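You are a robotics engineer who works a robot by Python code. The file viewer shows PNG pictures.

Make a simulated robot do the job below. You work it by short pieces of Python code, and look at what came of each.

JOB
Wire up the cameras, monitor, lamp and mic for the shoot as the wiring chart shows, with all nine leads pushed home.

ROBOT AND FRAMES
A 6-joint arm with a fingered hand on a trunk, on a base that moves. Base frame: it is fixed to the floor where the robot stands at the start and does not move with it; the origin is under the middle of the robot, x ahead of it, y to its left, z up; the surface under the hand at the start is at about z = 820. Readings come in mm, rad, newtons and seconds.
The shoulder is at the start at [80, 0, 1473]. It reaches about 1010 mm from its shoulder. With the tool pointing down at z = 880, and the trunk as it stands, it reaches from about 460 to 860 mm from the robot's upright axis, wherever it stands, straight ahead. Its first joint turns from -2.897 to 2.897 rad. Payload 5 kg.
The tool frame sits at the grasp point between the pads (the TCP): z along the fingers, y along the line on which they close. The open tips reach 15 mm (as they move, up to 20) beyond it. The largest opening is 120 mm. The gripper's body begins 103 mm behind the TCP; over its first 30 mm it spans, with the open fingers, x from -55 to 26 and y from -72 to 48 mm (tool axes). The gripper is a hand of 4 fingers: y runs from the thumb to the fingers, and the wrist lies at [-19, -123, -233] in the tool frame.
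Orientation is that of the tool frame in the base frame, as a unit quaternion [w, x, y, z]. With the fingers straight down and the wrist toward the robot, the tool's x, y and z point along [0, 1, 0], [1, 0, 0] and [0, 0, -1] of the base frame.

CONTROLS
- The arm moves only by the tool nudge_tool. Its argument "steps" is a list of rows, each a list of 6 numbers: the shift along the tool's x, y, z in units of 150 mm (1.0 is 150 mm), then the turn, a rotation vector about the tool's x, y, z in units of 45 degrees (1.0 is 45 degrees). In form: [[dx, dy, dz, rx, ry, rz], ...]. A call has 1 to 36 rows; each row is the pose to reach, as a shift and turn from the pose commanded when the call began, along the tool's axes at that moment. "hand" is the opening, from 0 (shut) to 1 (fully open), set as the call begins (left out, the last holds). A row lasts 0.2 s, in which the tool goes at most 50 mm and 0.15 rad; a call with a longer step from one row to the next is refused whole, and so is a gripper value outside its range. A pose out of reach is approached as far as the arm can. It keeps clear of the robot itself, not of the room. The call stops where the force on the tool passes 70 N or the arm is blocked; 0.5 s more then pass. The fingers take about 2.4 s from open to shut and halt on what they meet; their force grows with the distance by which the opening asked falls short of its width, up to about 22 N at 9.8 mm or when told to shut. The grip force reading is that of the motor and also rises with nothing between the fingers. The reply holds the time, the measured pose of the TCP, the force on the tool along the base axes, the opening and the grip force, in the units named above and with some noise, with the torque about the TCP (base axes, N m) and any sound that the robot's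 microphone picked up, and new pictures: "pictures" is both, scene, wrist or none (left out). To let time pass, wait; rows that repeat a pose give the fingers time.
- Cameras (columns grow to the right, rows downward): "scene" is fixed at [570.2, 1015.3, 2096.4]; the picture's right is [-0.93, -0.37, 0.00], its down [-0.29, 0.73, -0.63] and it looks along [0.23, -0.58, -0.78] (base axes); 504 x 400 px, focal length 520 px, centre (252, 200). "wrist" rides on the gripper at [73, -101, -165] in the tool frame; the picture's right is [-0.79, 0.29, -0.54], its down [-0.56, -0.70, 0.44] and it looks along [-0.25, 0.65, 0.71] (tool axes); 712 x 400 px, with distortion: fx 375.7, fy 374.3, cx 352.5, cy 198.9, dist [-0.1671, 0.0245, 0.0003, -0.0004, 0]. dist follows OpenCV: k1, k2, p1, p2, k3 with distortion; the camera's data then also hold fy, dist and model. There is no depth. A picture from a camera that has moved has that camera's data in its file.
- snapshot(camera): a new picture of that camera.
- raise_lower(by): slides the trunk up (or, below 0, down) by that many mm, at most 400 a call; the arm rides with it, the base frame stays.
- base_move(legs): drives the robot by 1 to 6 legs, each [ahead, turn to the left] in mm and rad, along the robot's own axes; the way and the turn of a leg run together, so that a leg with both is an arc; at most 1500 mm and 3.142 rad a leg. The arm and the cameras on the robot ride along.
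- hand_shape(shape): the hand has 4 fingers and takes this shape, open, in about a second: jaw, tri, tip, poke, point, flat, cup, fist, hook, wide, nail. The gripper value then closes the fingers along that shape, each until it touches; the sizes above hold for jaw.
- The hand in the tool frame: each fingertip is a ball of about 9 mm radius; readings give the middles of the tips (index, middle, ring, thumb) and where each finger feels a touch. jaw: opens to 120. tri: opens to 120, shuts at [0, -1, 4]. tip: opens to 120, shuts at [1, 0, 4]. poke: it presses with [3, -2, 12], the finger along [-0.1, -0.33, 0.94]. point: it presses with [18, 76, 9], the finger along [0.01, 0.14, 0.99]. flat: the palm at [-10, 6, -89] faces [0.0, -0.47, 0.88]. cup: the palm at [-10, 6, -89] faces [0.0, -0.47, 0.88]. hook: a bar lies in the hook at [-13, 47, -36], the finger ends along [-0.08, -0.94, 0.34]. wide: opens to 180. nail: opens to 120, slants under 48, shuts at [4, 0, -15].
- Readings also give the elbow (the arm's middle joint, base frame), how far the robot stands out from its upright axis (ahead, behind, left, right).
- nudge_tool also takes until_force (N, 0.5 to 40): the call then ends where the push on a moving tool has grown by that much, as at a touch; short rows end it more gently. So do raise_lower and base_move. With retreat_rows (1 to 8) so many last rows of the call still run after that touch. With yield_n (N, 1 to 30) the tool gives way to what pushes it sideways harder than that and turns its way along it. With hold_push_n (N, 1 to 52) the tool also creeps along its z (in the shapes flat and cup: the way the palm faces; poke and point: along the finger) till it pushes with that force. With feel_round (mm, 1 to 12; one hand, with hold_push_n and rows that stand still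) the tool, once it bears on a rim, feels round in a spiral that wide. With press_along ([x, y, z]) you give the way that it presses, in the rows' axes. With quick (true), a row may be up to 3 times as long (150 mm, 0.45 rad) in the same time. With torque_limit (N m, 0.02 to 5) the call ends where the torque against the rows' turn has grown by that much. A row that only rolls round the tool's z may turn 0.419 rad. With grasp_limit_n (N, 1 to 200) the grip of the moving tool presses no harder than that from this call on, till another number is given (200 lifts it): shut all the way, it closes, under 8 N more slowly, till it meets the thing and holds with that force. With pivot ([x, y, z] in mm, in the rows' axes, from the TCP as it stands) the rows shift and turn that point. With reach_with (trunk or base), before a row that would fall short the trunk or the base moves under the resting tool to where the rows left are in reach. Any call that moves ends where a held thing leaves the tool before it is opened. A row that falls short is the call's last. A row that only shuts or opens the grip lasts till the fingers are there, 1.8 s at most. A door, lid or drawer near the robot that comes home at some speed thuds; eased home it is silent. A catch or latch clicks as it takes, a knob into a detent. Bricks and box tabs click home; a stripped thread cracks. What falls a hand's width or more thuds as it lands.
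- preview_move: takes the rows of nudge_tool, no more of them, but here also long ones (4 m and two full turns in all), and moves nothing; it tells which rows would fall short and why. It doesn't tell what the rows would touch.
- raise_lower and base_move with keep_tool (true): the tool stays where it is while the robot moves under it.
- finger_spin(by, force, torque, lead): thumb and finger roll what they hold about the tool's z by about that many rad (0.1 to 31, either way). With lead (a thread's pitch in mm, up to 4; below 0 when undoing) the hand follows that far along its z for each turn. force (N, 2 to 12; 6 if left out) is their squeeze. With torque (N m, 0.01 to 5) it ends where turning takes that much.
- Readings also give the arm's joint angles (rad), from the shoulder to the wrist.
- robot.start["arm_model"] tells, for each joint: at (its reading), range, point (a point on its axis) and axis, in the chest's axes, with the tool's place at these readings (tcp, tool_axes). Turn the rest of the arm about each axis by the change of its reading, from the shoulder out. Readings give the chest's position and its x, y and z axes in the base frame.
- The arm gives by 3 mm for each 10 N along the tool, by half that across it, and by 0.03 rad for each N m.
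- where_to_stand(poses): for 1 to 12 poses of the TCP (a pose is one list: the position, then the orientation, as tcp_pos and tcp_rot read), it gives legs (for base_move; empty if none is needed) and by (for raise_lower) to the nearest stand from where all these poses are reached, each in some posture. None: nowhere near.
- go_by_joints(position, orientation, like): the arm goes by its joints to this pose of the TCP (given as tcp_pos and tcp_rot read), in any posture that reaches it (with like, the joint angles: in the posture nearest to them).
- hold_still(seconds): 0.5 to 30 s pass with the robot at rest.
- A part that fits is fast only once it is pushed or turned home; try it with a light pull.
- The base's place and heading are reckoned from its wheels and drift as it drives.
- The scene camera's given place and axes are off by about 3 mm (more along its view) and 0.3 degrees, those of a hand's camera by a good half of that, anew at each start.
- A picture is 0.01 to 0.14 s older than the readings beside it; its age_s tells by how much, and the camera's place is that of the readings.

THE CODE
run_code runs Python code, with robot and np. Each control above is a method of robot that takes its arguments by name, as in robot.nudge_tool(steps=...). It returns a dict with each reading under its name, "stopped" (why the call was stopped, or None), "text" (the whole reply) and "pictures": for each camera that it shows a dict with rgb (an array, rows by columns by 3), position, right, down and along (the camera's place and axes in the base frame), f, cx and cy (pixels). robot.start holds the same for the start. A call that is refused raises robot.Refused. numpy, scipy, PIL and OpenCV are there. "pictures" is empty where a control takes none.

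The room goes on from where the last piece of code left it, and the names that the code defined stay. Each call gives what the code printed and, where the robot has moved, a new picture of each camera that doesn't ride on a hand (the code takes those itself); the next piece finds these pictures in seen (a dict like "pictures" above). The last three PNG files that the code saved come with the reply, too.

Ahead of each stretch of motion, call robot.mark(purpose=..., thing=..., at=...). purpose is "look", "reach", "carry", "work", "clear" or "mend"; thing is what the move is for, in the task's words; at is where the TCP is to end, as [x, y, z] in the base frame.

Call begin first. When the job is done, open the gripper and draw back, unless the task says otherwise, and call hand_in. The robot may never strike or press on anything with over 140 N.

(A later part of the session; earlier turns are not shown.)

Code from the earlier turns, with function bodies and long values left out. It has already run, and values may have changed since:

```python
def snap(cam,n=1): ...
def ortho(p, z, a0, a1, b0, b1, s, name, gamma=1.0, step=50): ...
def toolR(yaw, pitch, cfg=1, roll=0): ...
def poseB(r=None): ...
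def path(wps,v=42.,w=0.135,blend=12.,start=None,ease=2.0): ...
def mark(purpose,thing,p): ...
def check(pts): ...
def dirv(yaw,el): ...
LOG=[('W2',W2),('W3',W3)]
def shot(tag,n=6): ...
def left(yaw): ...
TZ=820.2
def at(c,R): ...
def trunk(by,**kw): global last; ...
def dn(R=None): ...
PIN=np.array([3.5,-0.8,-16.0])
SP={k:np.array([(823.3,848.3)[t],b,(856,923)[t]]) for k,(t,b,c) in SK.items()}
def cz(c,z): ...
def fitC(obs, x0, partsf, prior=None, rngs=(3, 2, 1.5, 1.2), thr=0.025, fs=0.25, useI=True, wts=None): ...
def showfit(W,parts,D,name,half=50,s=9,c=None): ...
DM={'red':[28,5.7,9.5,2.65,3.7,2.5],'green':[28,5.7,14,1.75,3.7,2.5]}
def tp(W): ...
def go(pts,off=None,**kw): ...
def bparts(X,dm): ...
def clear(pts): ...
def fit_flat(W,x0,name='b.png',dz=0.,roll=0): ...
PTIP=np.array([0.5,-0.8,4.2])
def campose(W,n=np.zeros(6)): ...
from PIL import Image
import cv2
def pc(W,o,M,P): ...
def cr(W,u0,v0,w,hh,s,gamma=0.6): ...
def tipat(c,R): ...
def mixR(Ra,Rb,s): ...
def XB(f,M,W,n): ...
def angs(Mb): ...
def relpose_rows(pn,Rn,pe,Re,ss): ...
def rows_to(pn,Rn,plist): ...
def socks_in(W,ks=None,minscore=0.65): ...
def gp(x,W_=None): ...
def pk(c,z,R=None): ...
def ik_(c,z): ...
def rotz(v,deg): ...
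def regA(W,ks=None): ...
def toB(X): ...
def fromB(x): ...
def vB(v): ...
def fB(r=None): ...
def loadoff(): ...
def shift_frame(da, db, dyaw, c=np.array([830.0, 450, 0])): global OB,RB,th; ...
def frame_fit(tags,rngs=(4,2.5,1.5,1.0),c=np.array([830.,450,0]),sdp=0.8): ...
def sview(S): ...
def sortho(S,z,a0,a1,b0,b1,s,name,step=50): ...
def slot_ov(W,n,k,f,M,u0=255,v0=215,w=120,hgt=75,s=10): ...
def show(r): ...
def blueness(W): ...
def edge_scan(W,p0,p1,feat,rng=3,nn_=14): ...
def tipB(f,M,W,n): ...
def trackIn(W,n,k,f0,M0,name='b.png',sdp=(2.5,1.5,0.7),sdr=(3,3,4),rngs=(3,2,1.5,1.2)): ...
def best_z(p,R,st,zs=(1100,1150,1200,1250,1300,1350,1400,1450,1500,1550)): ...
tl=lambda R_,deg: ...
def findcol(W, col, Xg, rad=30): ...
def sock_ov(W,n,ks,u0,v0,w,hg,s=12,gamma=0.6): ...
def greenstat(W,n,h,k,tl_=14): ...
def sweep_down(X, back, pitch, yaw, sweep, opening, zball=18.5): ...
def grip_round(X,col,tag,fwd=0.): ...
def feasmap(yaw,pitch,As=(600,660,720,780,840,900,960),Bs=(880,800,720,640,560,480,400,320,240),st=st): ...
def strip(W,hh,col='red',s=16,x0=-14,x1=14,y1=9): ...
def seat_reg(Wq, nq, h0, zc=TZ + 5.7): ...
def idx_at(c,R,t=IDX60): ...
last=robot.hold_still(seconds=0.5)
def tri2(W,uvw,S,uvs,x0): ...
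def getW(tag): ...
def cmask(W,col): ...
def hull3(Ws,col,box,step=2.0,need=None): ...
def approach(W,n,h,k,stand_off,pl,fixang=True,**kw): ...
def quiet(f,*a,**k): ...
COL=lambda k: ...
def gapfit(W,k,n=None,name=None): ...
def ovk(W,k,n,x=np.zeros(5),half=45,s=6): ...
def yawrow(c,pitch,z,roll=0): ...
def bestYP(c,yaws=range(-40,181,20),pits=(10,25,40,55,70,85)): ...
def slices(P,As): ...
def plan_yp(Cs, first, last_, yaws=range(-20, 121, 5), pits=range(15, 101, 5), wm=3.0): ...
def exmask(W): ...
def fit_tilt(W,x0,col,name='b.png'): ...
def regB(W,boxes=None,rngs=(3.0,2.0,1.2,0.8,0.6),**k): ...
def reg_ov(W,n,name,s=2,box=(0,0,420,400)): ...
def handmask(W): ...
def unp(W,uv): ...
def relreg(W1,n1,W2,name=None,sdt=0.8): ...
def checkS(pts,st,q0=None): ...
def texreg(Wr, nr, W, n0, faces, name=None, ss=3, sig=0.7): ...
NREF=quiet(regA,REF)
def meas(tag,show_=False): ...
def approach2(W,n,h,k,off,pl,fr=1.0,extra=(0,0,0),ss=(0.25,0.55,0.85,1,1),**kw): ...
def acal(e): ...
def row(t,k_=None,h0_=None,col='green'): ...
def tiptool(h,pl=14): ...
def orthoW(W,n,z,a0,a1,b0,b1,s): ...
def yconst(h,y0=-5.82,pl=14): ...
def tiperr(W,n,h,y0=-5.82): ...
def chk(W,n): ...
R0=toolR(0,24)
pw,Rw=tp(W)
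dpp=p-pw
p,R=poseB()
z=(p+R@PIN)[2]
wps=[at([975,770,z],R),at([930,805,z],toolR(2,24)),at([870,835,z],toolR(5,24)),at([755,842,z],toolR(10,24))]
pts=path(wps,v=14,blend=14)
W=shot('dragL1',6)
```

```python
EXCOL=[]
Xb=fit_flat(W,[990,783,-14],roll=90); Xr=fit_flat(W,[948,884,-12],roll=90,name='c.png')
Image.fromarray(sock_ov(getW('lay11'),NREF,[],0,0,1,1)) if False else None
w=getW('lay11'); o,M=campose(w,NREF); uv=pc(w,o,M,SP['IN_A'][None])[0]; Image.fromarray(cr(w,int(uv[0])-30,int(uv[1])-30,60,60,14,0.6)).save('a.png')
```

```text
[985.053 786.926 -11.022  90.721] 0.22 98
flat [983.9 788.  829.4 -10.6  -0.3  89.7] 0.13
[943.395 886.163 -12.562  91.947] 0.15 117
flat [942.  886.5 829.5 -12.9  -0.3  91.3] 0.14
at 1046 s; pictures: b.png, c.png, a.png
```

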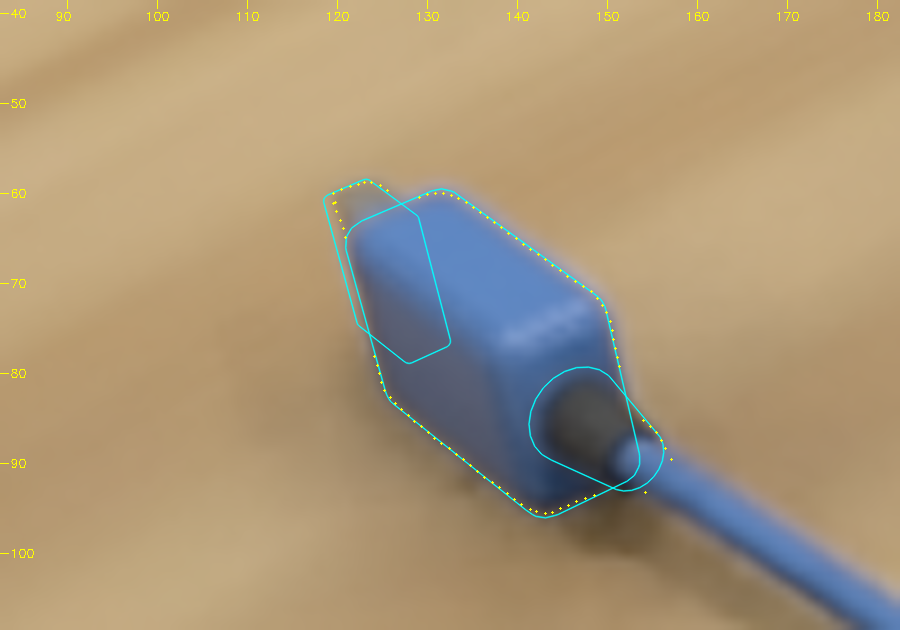

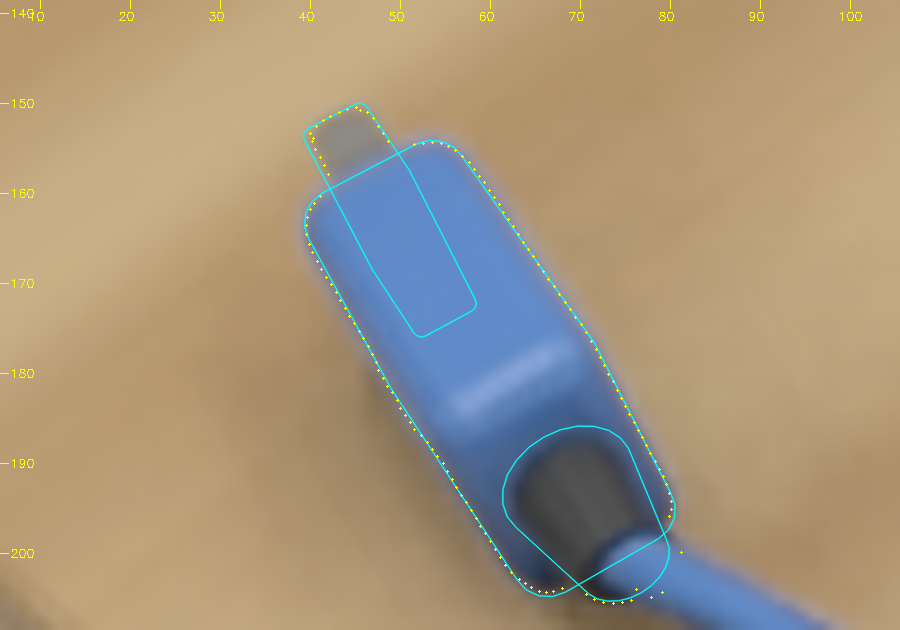

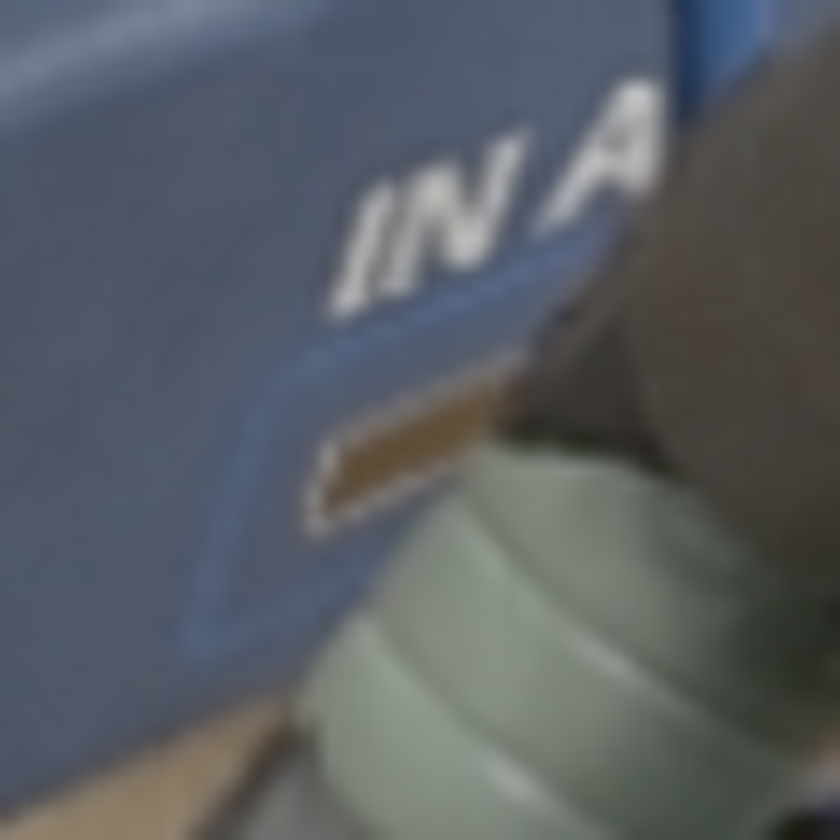

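```python
p,R=poseB(); c0=p+R@PIN; yw=Xb[3]; Rb=toolR(yw-3,22); cb=np.r_[Xb[:2],0]-16*dirv(yw,0)-9*left(yw)
wps=[at(c0+[8,0,14],R),at(c0+[50,-8,55],toolR(4,24)),at(cz(cb-25*dirv(yw,0),TZ+55),Rb),at(cz(cb,TZ+34),Rb)]
pts=path(wps,v=30,blend=12); check(pts); clear(pts)
mark('reach','blue plug for SWITCHER IN A',at(cz(cb,TZ+15),Rb)[0])
go(pts,hand=38/120)
W=shot('hovB1',8); Xb=fit_flat(W,[Xb[0],Xb[1],Xb[3]],roll=90); p,R=tp(W); print([(p+R@np.array(last['fingertips'][i])).round(1) for i in (0,3)],last['fingertips'])
Image.fromarray(cr(W,200,130,280,240,4,0.6)).save('a.png')
```

```text
n 10 qmin [-0.47 -0.01  0.95 -0.76 -1.75  1.86] qmax [-0.24  0.64  1.85 -0.74 -1.6   2.18] nan 0 maxstep 0.17
clearance cam, wrist, body [194. 188.  51.] at rows [8 9 8]
t 1048.9 p [971.  783.1 835.1] F [-0.  -0.3 -0.5] w 38.0 gf 0.0 stop 
[983.374 789.652 -11.02   97.097] 0.28 98
flat [983.4 790.  829.5 -10.    0.2  91.8] 0.18
[array([961.8, 756.1, 850.7]), array([974.5, 811.8, 850.5])] [[3.3, 28.5, -15.2], [-10.9, -5.1, -56.0], [-33.3, -9.4, -64.8], [2.7, -28.6, -15.7]]
at 1049 s; pictures: scene, b.png, a.png
```

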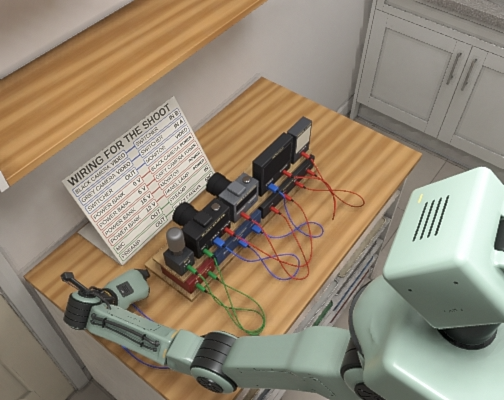

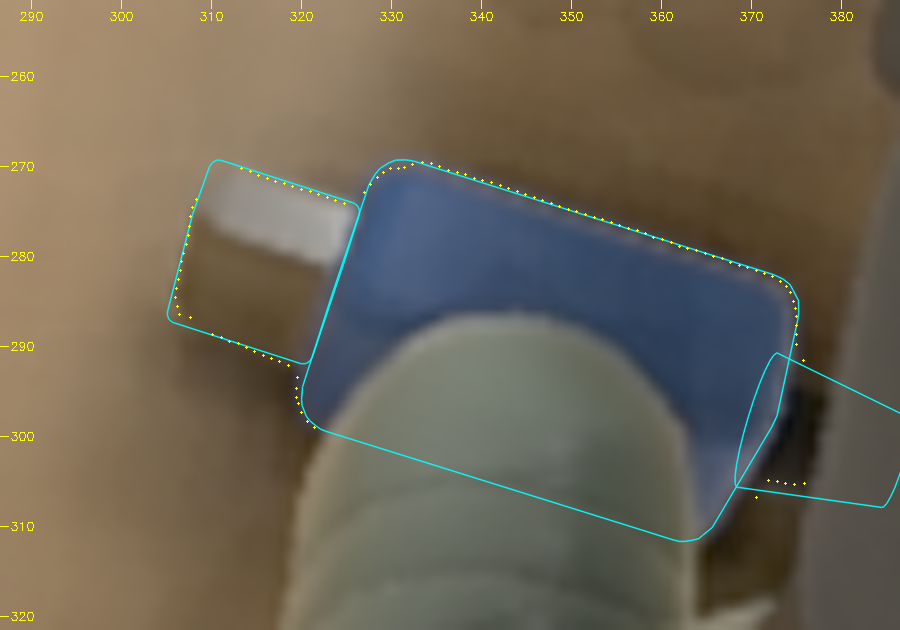

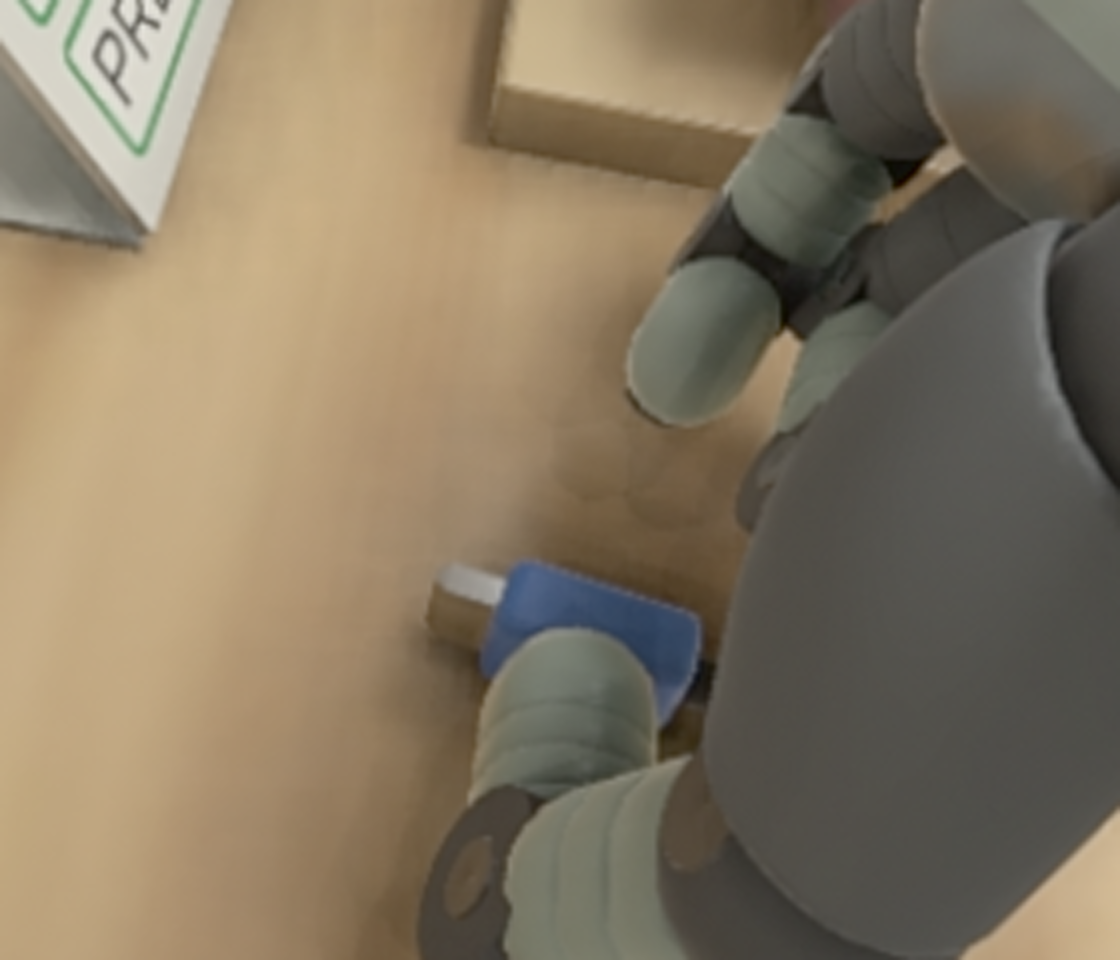

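```python
p,R=poseB(); lf=left(Xb[3])
pts=path([(p+lf*1.0+[0,0,-14.5],R),(p-lf*15+[0,0,-14.5],R)],v=5,blend=6)
mark('work','tip the blue plug flat',pts[-1][0])
go(pts,until_force=4)
W=shot('topB1',8); p,R=tp(W); print([(p+R@np.array(last['fingertips'][i])).round(1) for i in (0,3)])
Image.fromarray(cr(W,200,130,280,240,4,0.6)).save('a.png')
g=Xb[:2]-15*lf[:2]; Xf=fit_flat(W,[g[0],g[1],Xb[3]])
```

```text
t 1050.7 p [967.  767.  821.4] F [-0.1 -0.7  0. ] w 38.0 gf 0.1 stop 
[array([957.8, 740. , 836.9]), array([970.5, 795.7, 836.8])]
[979.193 773.491 -18.807   0.181] 0.25 98
flat [978.8 774.2 825.8 -19.4   0.    0.3] 0.11
at 1051 s; pictures: scene, a.png, b.png
```

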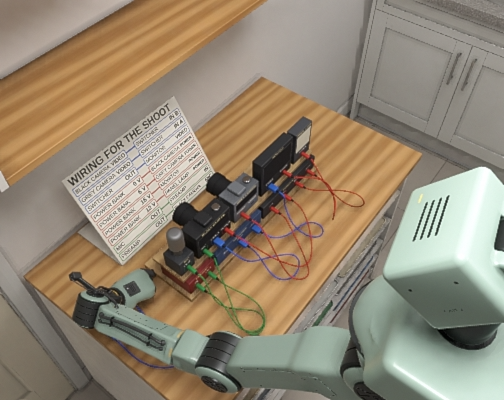

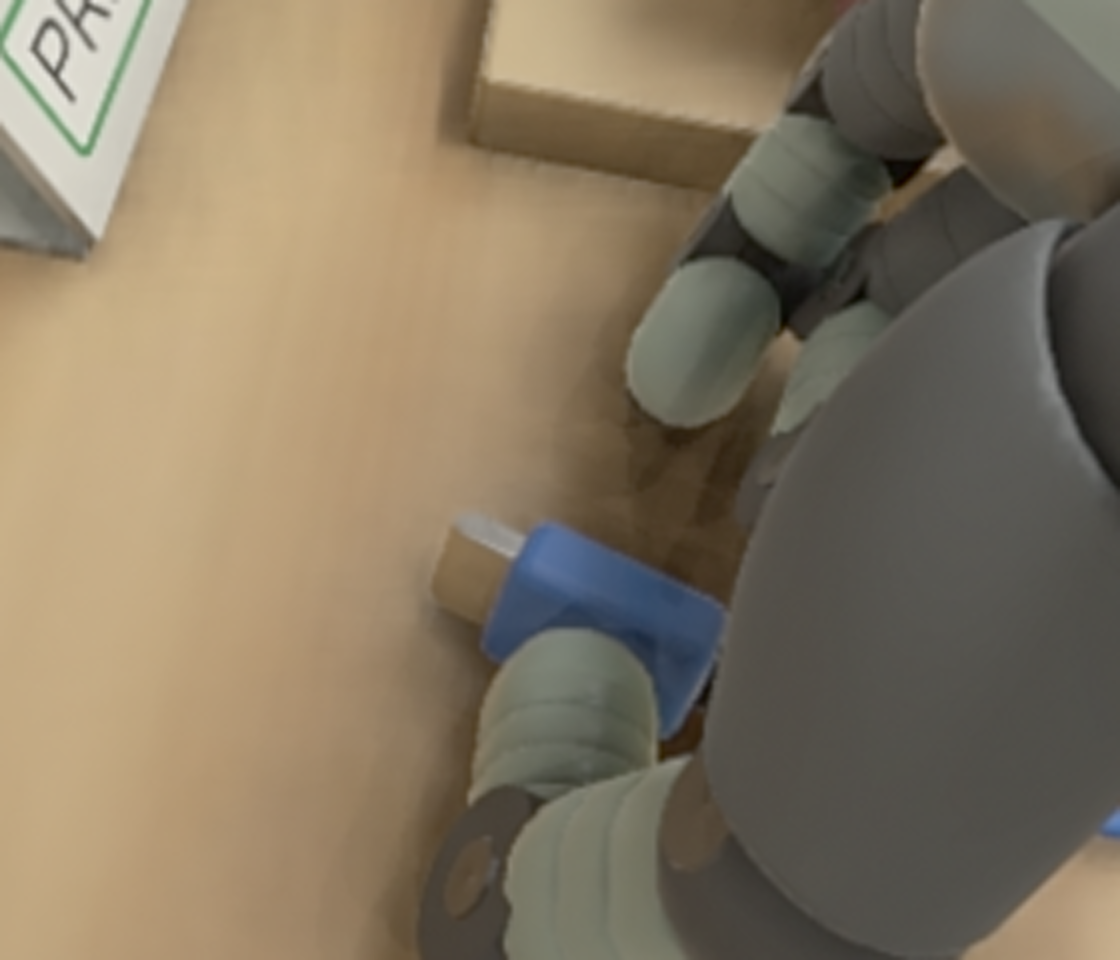

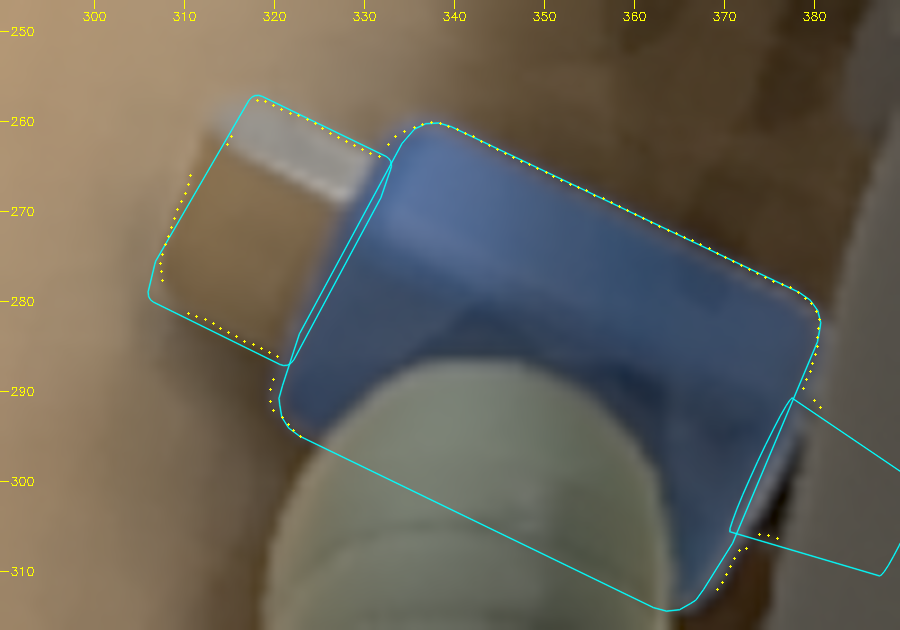

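```python
pf=lambda x,W:bparts([x[0],x[1],TZ+9.3+x[4],x[2],0,x[3]],DM['blue'])
for r0 in (80,90,100):
    x,e,D,sd=fitC([W],np.r_[979,775,-18,r0,0],pf,prior=lambda x:np.r_[(x[3]-90)/15,x[4]/0.5],wts=(1,.6,.3),useI=False,rngs=(6,4,3,2,1.5)); print(x.round(1),e,sd.round(1))
showfit(W,pf(x,W),D,'b.png',s=9); print(last['touch'])
tl_=[t for t,w in LOG]
for t,w in LOG:
    r=w['r']
    if r.get('shape')=='nail' and r['width']>28:
        p,R=tp(w); ft=np.array(r['fingertips']); zz=[(p+R@ft[i])[2]-TZ for i in (0,3)]
        if min(zz)<25: print(t,r['width'],np.round(zz,1),(p+R@PIN).round(0))
```

```text
[979.6 776.2 -19.4 111.2  -0. ] 0.07972308726966312 [0.1 0.2 0.3 1.7 0.3]
[979.6 776.2 -19.4 111.1  -0. ] 0.07974412865849206 [0.1 0.2 0.3 1.7 0.3]
[979.6 776.2 -19.4 111.1  -0. ] 0.07973742775499165 [0.1 0.2 0.3 1.7 0.3]
Traceback (most recent call last):
  File "code529", line 4, in <module>
    showfit(W,pf(x,W),D,'b.png',s=9); print(last['touch'])
                                            ~~~~^^^^^^^^^
KeyError: 'touch'
at 1051 s; pictures: b.png
```

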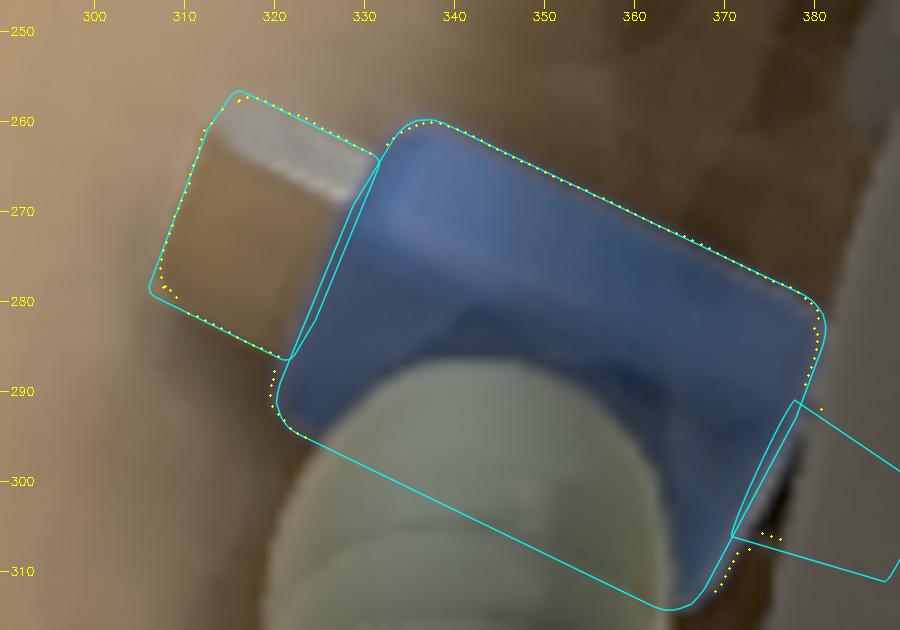

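```python
p,R=poseB(); lf=left(-19)
pts=path([(p-lf*3+[0,0,2.5],R),(p-lf*8+[0,0,3.5],R)],v=4,blend=5)
go(pts)
W=shot('topB2',8); p,R=tp(W); print([(p+R@np.array(last['fingertips'][i])).round(1) for i in (0,3)])
Image.fromarray(cr(W,200,130,280,240,4,0.6)).save('a.png')
g=np.array([979.6,776.2])-12*lf[:2]; Xf=fit_flat(W,[g[0],g[1],-20])
```

```text
t 1051.6 p [965.4 759.5 824. ] F [-1.  -0.4  0. ] w 38.0 gf 0.1 stop 
[array([956.2, 732.4, 839.5]), array([968.8, 788.1, 839.4])]
[975.449 764.724 -21.473   0.062] 0.14 70
flat [977.1 767.  827.7 -18.9   0.1  -0.2] 0.34
at 1052 s; pictures: scene, a.png, b.png
```

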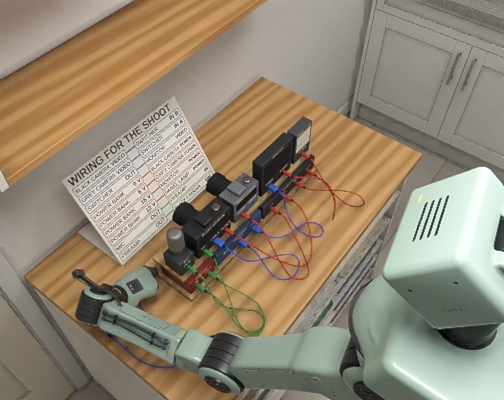

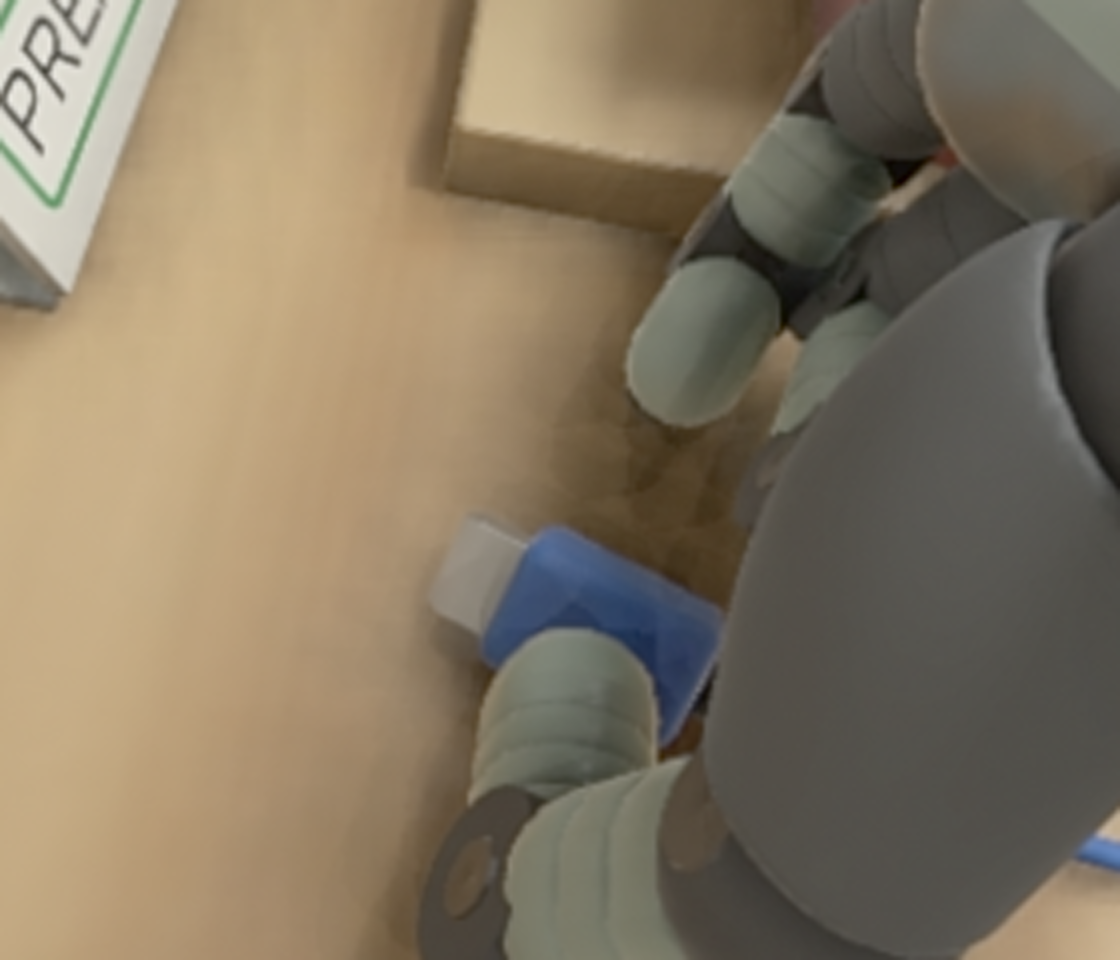

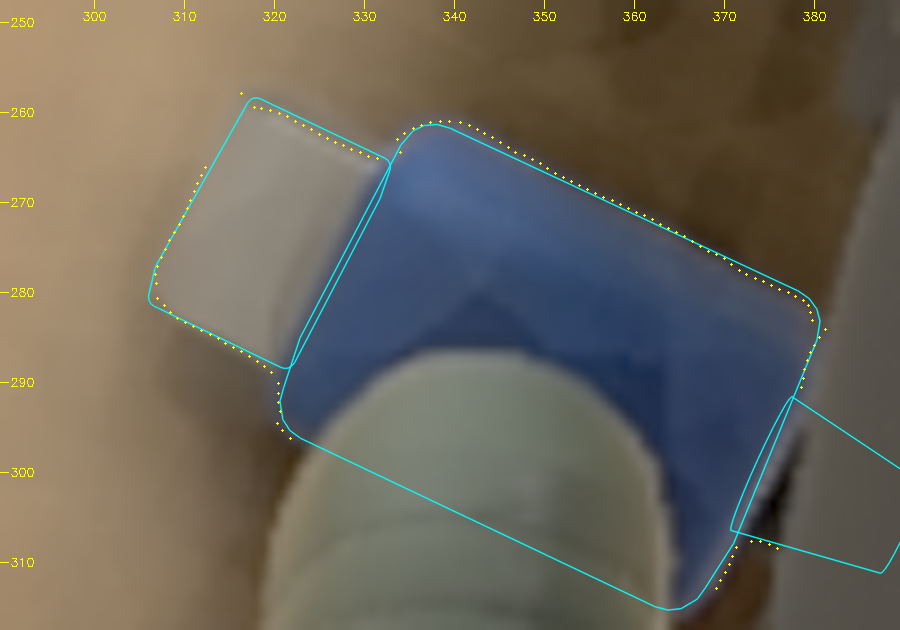

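```python
def hz(r): r=np.radians(r); return 7.2*abs(np.sin(r))+3.4*abs(np.cos(r))+2.2
pf=lambda x,W:bparts([x[0],x[1],TZ+hz(x[3])+x[4],x[2],0,x[3]],DM['blue'])
for r0 in (115,135,155,180):
    x,e,D,sd=fitC([W],np.r_[977,768,-19,r0,0],pf,prior=lambda x:np.r_[(x[3]-r0)/30,x[4]/0.3],wts=(1,.6,.3),useI=False,rngs=(6,4,3,2,1.5)); print(x.round(1),round(e,3),sd.round(1))
    if r0==135: showfit(W,pf(x,W),D,'b.png',s=9)
S=snap('scene',8); sortho(S,TZ+3,680,1060,700,950,3.5,'a.png')
Image.fromarray(cr(W,0,0,712,400,2,0.7)).save('c.png')
```

```text
[977.6 768.5 -19.2 122.5   0. ] 0.295 [0.1 0.2 0.5 5.2 0.2]
[977.6 768.4 -19.3 123.1   0. ] 0.288 [0.1 0.2 0.6 5.7 0.2]
[977.  766.6 -19.1 171.4   0.2] 0.34 [0.2 0.5 0.5 9.  0.8]
[977.  766.6 -19.1 171.9   0.3] 0.345 [0.2 0.5 0.5 9.1 1.1]
at 1052 s; pictures: b.png, a.png, c.png
```

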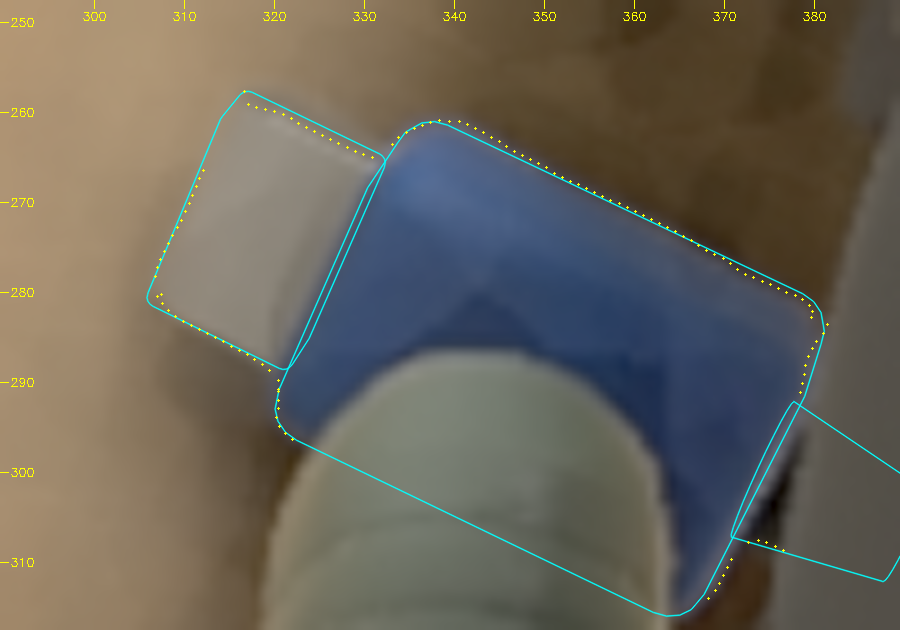

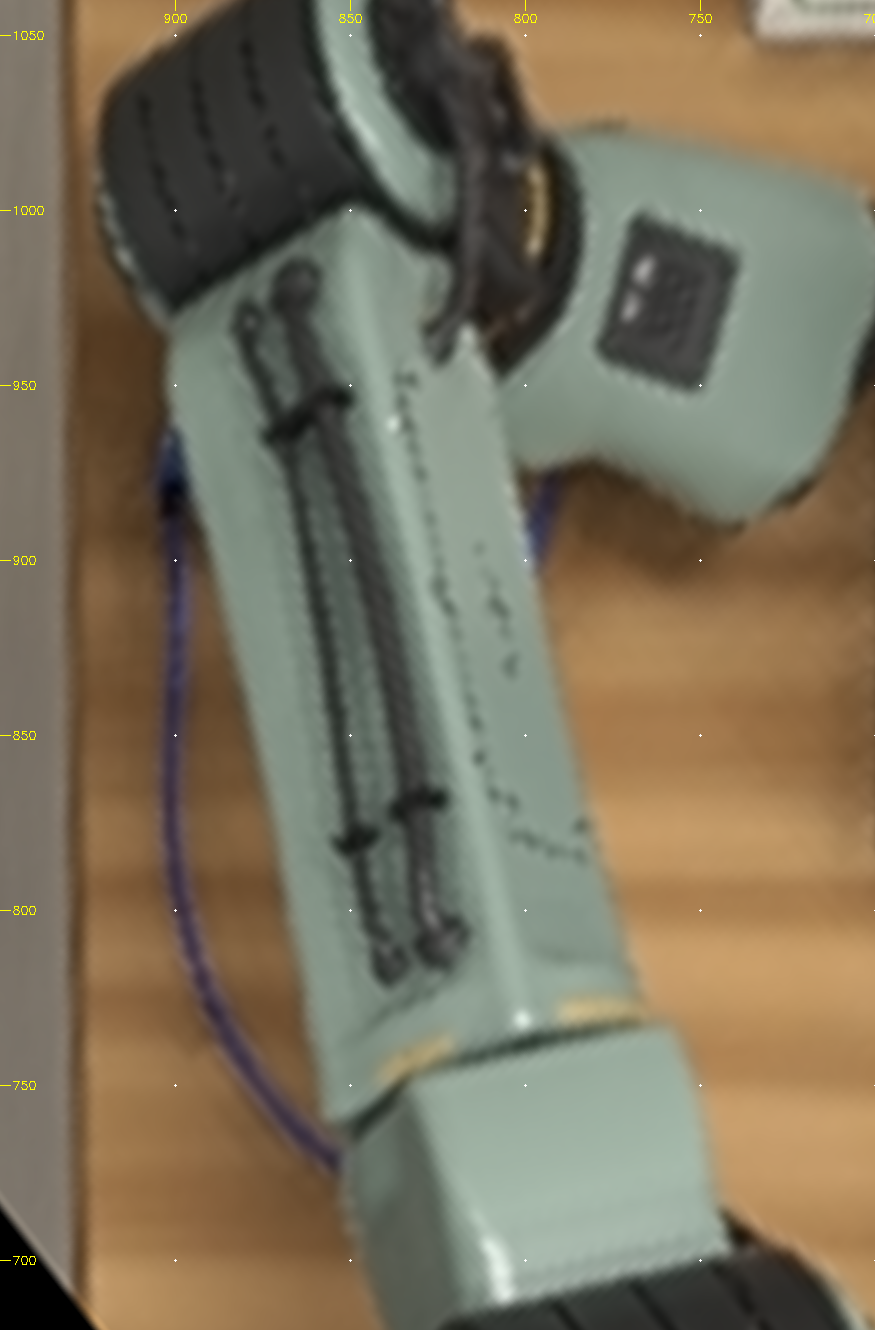

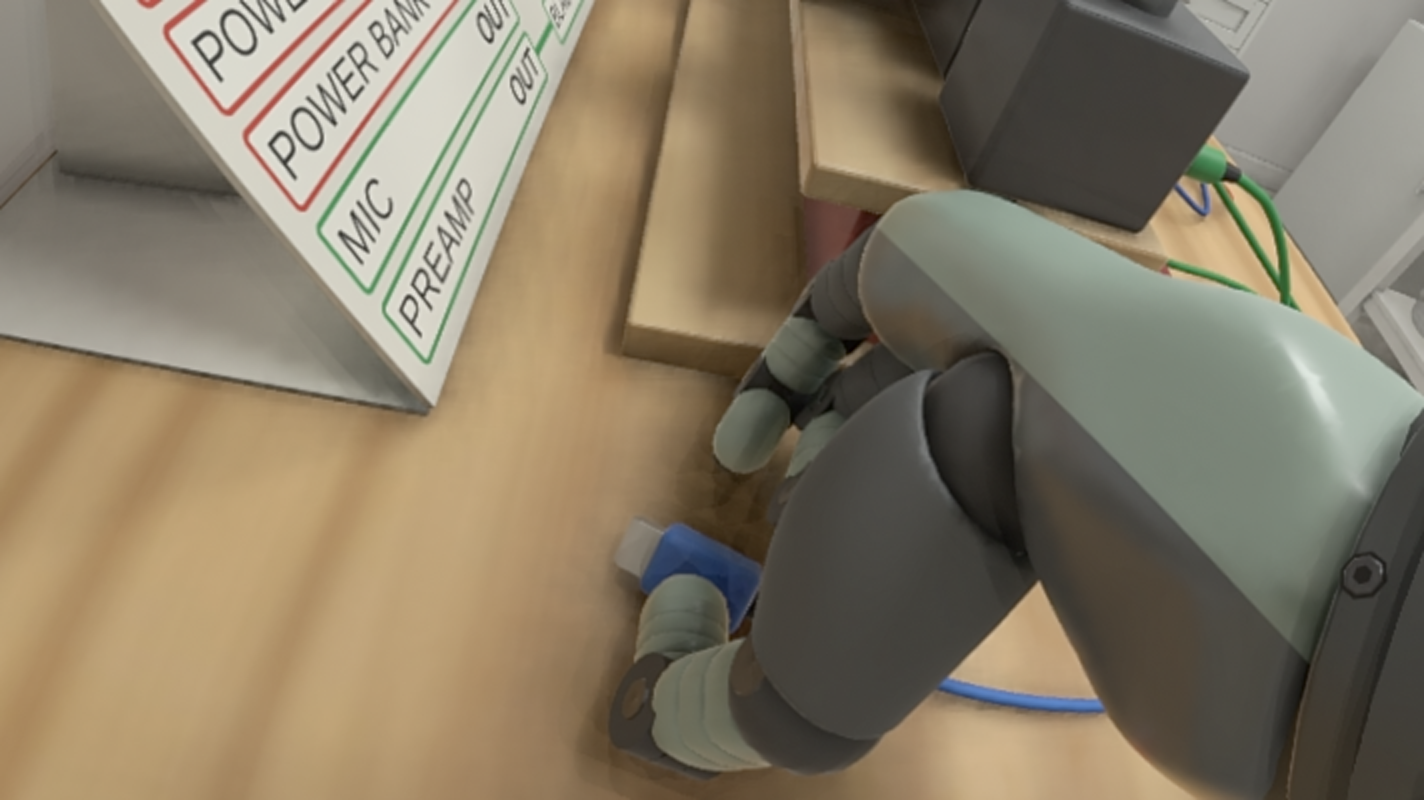

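```python
for i,(t,w) in enumerate(LOG[:215]):
    try:
        r=w['r']; p,R=tp(w); pin=p+R@(PIN if r.get('shape')=='nail' else PTIP)
        print(i,t,pin.round(0).astype(int).tolist(),'r',int(np.degrees(np.arcsin(-R[2,1]))),'p',int(np.degrees(np.arccos(-R[2,2]))),r.get('shape'),r['width'],r['finger_force'],int(r['clock']))
    except Exception as e: print(i,t,'err')
```

```text
[647, 225, 831] r 0 p 15 nail 4.8 5.2 182
60 W60 [646, 223, 848] r 0 p 15 nail 4.6 5.0 182
61 W60b [646, 223, 848] r 0 p 15 nail 4.6 5.0 182
62 W61 [647, 225, 859] r 0 p 15 nail 3.4 12.2 184
63 W62 [680, -21, 1000] r 0 p 15 nail 3.2 11.8 187
64 W63 [698, 72, 1290] r 0 p 40 nail 3.2 12.1 190
65 W64 [749, 135, 871] r 0 p 17 nail 3.0 12.1 207
66 W65 [781, 133, 864] r 20 p 24 nail 3.0 11.7 209
67 W66 [788, 133, 861] r 20 p 24 nail 3.1 11.7 211
68 W67 [791, 131, 862] r 20 p 24 nail 3.7 12.1 212
69 W68 [796, 132, 860] r 19 p 24 nail 4.0 19.9 213
70 W69 [614, 291, 916] r 0 p 37 nail 24.0 0.1 218
71 W70 [612, 325, 846] r 0 p 39 tip 24.3 0.0 221
72 W71 [610, 321, 833] r 0 p 40 tip 28.4 0.1 223
73 W72 [609, 322, 832] r 0 p 40 tip 6.6 2.7 224
74 W73 [608, 322, 833] r 0 p 40 tip 5.9 6.5 225
75 W74 [608, 323, 857] r 0 p 39 tip 5.6 7.0 226
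76 W75 [489, 424, 904] r 0 p 39 tip 3.5 7.2 228
77 W76 [773, 303, 925] r 87 p 88 tip 5.1 7.4 233
78 W77 [798, 302, 920] r 85 p 85 tip 5.7 7.1 234
79 W78 [804, 303, 920] r 86 p 86 tip 2.8 16.3 236
80 W78b [804, 303, 920] r 86 p 86 tip 2.8 16.3 236
81 W79 [804, 304, 925] r 76 p 80 tip 2.5 16.2 237
82 W80 [812, 297, 923] r 81 p 85 tip 2.1 16.3 244
83 W81 [815, 296, 924] r 75 p 81 tip 2.1 15.9 246
84 W82 [813, 301, 924] r 74 p 81 tip 2.1 16.0 247
85 W83 [815, 301, 924] r 74 p 81 tip 1.6 21.7 249
86 W84 [816, 301, 924] r 74 p 81 tip 1.0 22.0 250
87 W85 [813, 300, 923] r 74 p 81 tip 0.5 22.0 252
88 W86 [798, 308, 922] r 81 p 86 tip 21.3 0.1 254
89 W87 [798, 301, 923] r 81 p 86 tip 3.5 10.2 259
90 W88 [806, 300, 923] r 81 p 86 tip 3.6 13.4 261
91 W89 [712, 20, 908] r 0 p 18 nail 112.0 0.1 268
92 W90 [692, 8, 834] r 0 p 17 nail 33.3 0.2 275
93 W91 [696, 13, 830] r 0 p 18 nail 15.1 5.0 279
94 W92 [695, 13, 858] r 0 p 18 nail 13.3 5.0 281
95 W93 [742, 415, 876] r 0 p 18 nail 13.3 5.0 285
96 W94 [777, 417, 865] r 0 p 17 nail 13.3 5.5 286
97 W95 [781, 415, 862] r 0 p 17 nail 12.0 7.8 288
98 W96 [781, 417, 863] r 0 p 20 nail 11.8 7.2 289
99 W97 [784, 414, 863] r 0 p 23 nail 12.2 14.6 307
100 W98 [783, 413, 862] r 0 p 33 nail 11.2 11.9 308
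101 W99 [787, 414, 861] r 0 p 34 nail 11.8 14.4 309
102 W99b [787, 414, 861] r 0 p 34 nail 11.8 14.4 309
103 W100 [792, 415, 861] r 0 p 28 nail 11.0 20.2 311
104 W101 [796, 416, 860] r 0 p 28 nail 11.7 22.3 312
105 W102 [623, 617, 856] r 0 p 24 nail 21.6 0.1 317
106 W103 [624, 611, 839] r 0 p 23 nail 3.9 5.7 321
107 W103b [624, 611, 839] r 0 p 23 nail 3.9 5.7 321
108 W104 [594, 618, 837] r 0 p 23 nail 22.3 0.0 326
109 W105 [604, 617, 829] r 0 p 24 nail 5.3 4.8 330
110 W106 [746, 195, 872] r 0 p 24 nail 2.6 5.7 336
111 W107 [774, 197, 862] r 0 p 22 nail 3.0 5.6 337
112 W108 [786, 198, 865] r 0 p 22 nail 2.6 11.5 339
113 W109 [788, 197, 863] r 0 p 22 nail 2.9 16.2 340
114 W110 [791, 197, 861] r 0 p 22 nail 2.9 15.8 342
115 W111 [791, 197, 863] r 0 p 22 nail 2.2 18.8 343
116 W112 [800, 198, 864] r 0 p 22 nail 2.8 21.9 344
117 W113 [581, 321, 861] r 0 p 16 nail 22.4 0.1 348
118 W114 [583, 318, 829] r -1 p 15 nail 6.7 4.7 352
119 W115 [778, 138, 931] r 0 p 15 nail 4.1 9.8 356
120 W116 [800, 138, 926] r 0 p 13 nail 4.1 9.9 357
121 W117 [805, 135, 928] r 0 p 13 nail 4.5 10.1 359
122 W118 [810, 140, 924] r 0 p 13 nail 1.8 17.5 378
123 W119 [785, 138, 927] r 0 p 13 nail 1.7 17.7 379
124 W120 [808, 138, 930] r 0 p 12 nail 1.6 17.9 383
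125 W121 [810, 139, 933] r 0 p 12 nail 1.6 17.9 384
126 W122 [810, 138, 932] r 0 p 12 nail 2.1 18.5 385
127 cur [810, 138, 932] r 0 p 12 nail 2.1 18.5 385
128 W123 [810, 138, 932] r 0 p 12 nail 2.1 18.5 385
129 W124 [812, 139, 936] r 0 p 12 nail 2.1 18.0 388
130 W125 [813, 140, 937] r 0 p 12 nail 2.1 17.8 389
131 W126 [813, 137, 933] r 0 p 15 nail 2.1 18.0 391
132 W127 [824, 136, 934] r 0 p 17 nail 2.1 22.0 393
133 W128 [740, 41, 878] r 0 p 21 nail 22.9 0.2 401
134 W129 [773, 51, 835] r 0 p 21 nail 22.9 0.0 405
135 W130 [774, 57, 830] r 0 p 24 nail 4.8 5.2 410
136 W131 [773, 58, 831] r 0 p 24 nail 3.9 14.7 411
137 W132 [788, 233, 928] r 0 p 23 nail 2.6 6.8 415
138 W133 [806, 234, 928] r 0 p 23 nail 2.8 10.4 417
139 W134 [814, 234, 929] r 0 p 23 nail 2.6 22.1 418
140 W135 [672, 457, 855] r 0 p 40 tip 52.4 0.1 425
141 W136 [675, 458, 834] r 0 p 39 tip 27.2 0.1 428
142 W137 [674, 458, 833] r 0 p 39 tip 0.2 8.8 430
143 W138 [776, 550, 921] r 87 p 87 tip 0.6 4.8 436
144 W139 [788, 545, 922] r 84 p 86 tip 0.7 6.6 437
145 W140 [798, 550, 922] r 83 p 86 tip 1.1 10.1 438
146 W141 [804, 547, 921] r 82 p 86 tip 0.0 22.2 440
147 W142 [805, 547, 922] r 82 p 86 tip 0.0 22.1 441
148 W143 [806, 547, 923] r 75 p 81 tip 0.0 22.4 442
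149 W144 [793, 549, 923] r 82 p 86 tip 20.0 0.1 444
150 W145 [800, 547, 924] r 81 p 86 tip 2.5 13.5 451
151 W146 [732, 521, 879] r -9 p 40 tip 26.2 0.1 456
152 W147 [733, 529, 828] r -10 p 40 poke 0.0 0.1 461
153 W148 [733, 529, 828] r -10 p 40 poke 0.0 0.1 461
154 W149 [715, 474, 866] r -10 p 41 poke 0.0 0.1 467
155 W150 [665, 445, 886] r 0 p 40 nail 109.4 0.1 470
156 W151 [667, 464, 949] r 0 p 11 nail 109.3 0.1 475
157 W152 [678, 474, 860] r 9 p 20 nail 109.2 0.1 479
158 W153 [655, 435, 858] r 9 p 20 nail 109.2 0.1 485
159 W154 [651, 485, 863] r 9 p 20 nail 109.2 0.1 491
160 W155 [661, 465, 861] r 8 p 19 nail 109.2 0.0 498
161 W156 [718, 486, 849] r 2 p 22 nail 33.6 0.0 501
162 W157 [712, 489, 831] r 2 p 21 nail 12.6 15.0 506
163 W158 [762, 474, 862] r 0 p 21 nail 10.7 6.1 509
164 W159 [762, 474, 862] r 0 p 21 nail 10.7 6.1 509
165 W160 [776, 476, 865] r 0 p 21 nail 10.8 7.7 510
166 W161 [783, 475, 864] r 0 p 21 nail 10.8 15.3 512
167 W162 [786, 476, 864] r 0 p 20 nail 10.5 22.2 514
168 W163 [793, 476, 865] r 0 p 21 nail 10.5 22.0 515
169 W164 [692, 534, 899] r 0 p 39 tip 112.5 0.2 519
170 W165 [750, 562, 853] r 0 p 39 tip 26.6 0.0 522
171 W166 [721, 549, 835] r 0 p 39 tip 24.1 0.1 525
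172 W167 [721, 550, 834] r 0 p 39 tip 8.6 10.0 528
173 W168 [795, 544, 927] r 86 p 88 tip 10.1 10.3 534
174 W169 [808, 548, 927] r 86 p 87 tip 10.2 9.9 535
175 W170 [802, 548, 924] r 86 p 87 tip 9.8 10.1 537
176 W171 [802, 548, 924] r 86 p 87 tip 9.8 10.1 537
177 W172 [803, 545, 925] r 85 p 86 tip 9.3 10.5 537
178 W173 [810, 547, 925] r 85 p 85 tip 9.3 10.2 539
179 W174 [810, 547, 927] r 85 p 85 tip 9.2 10.1 540
180 W175 [813, 547, 926] r 85 p 85 tip 9.3 13.1 542
181 W176 [818, 547, 927] r 85 p 85 tip 9.3 16.4 543
182 W177 [819, 547, 926] r 85 p 85 tip 9.4 16.0 544
183 W178 [943, 772, 877] r 0 p 0 tip 23.1 0.1 551
184 W179 [949, 769, 832] r 0 p 0 tip 21.5 0.0 553
185 W180 [950, 770, 831] r 0 p 0 tip 17.7 0.1 554
186 W181 [950, 771, 831] r 0 p 0 tip 0.0 9.9 556
187 W182 [949, 770, 845] r 0 p 0 tip 0.0 10.3 557
188 W183 [940, 787, 941] r 0 p 2 nail 108.8 0.0 588
189 W184 [1060, 815, 856] r 0 p 24 nail 24.3 0.2 594
190 W185 [1071, 811, 838] r 0 p 24 nail 23.6 0.1 596
191 W186 [1066, 829, 832] r 0 p 24 nail 23.2 0.0 598
192 W187 [1066, 830, 832] r 0 p 24 nail 3.2 15.0 601
193 W188 [692, 748, 1065] r 2 p 45 nail 2.5 14.9 607
194 W189 [778, 655, 864] r 0 p 24 nail 2.5 14.4 609
195 W190 [792, 655, 861] r 0 p 24 nail 2.5 15.1 611
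196 W191 [807, 655, 862] r 0 p 24 nail 1.8 21.8 612
197 W192 [973, 769, 860] r 0 p 23 nail 22.8 0.0 616
198 W193 [979, 767, 831] r 0 p 24 nail 4.0 15.3 621
199 W194 [806, 653, 928] r 0 p 23 nail 2.6 6.7 624
200 W195 [826, 657, 930] r 0 p 23 nail 3.0 14.3 626
201 W196 [836, 656, 933] r 0 p 23 nail 1.9 21.8 627
202 W197 [941, 818, 857] r 0 p 24 nail 22.3 0.1 630
203 W198 [948, 801, 831] r 0 p 24 nail 20.4 0.1 633
204 W199 [951, 800, 831] r 0 p 24 nail 4.6 15.1 635
205 W200 [803, 432, 927] r 0 p 23 nail 2.4 6.8 640
206 W201 [811, 434, 930] r 0 p 15 nail 3.7 6.7 642
207 W202 [819, 432, 930] r 0 p 15 nail 2.5 11.3 645
208 W203 [819, 433, 930] r 0 p 15 nail 2.1 14.9 646
209 W204 [820, 431, 930] r 0 p 15 nail 2.5 15.1 647
210 W205 [820, 433, 931] r 0 p 15 nail 2.1 15.2 648
211 W206 [827, 435, 932] r 0 p 15 nail 0.1 20.4 650
212 W207 [763, 641, 1007] r 0 p 25 nail 23.6 0.1 652
213 W208 [861, 796, 867] r 0 p 24 nail 23.6 0.1 654
214 W209 [864, 793, 830] r 0 p 24 nail 4.3 15.2 659
at 1052 s; pictures: none, as the robot has not moved
```

```python
def mont(tags,name,s=1,cols=2):
    ims=[]
    for t in tags:
        im=cr(getW(t),0,0,712,400,s,0.7).copy(); cv2.putText(im,t,(10,25),0,0.8,(255,255,0),2); ims.append(im)
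    while len(ims)%cols: ims.append(ims[0]*0)
    Image.fromarray(np.concatenate([np.concatenate(ims[i:i+cols],1) for i in range(0,len(ims),cols)],0)).save(name)
mont(['W69','W70','W89','W90','W135','W146'],'a.png')
mont(['W147','W149','W150','W156','W164','W165'],'b.png')
```

```text
at 1052 s; pictures: a.png, b.png
```

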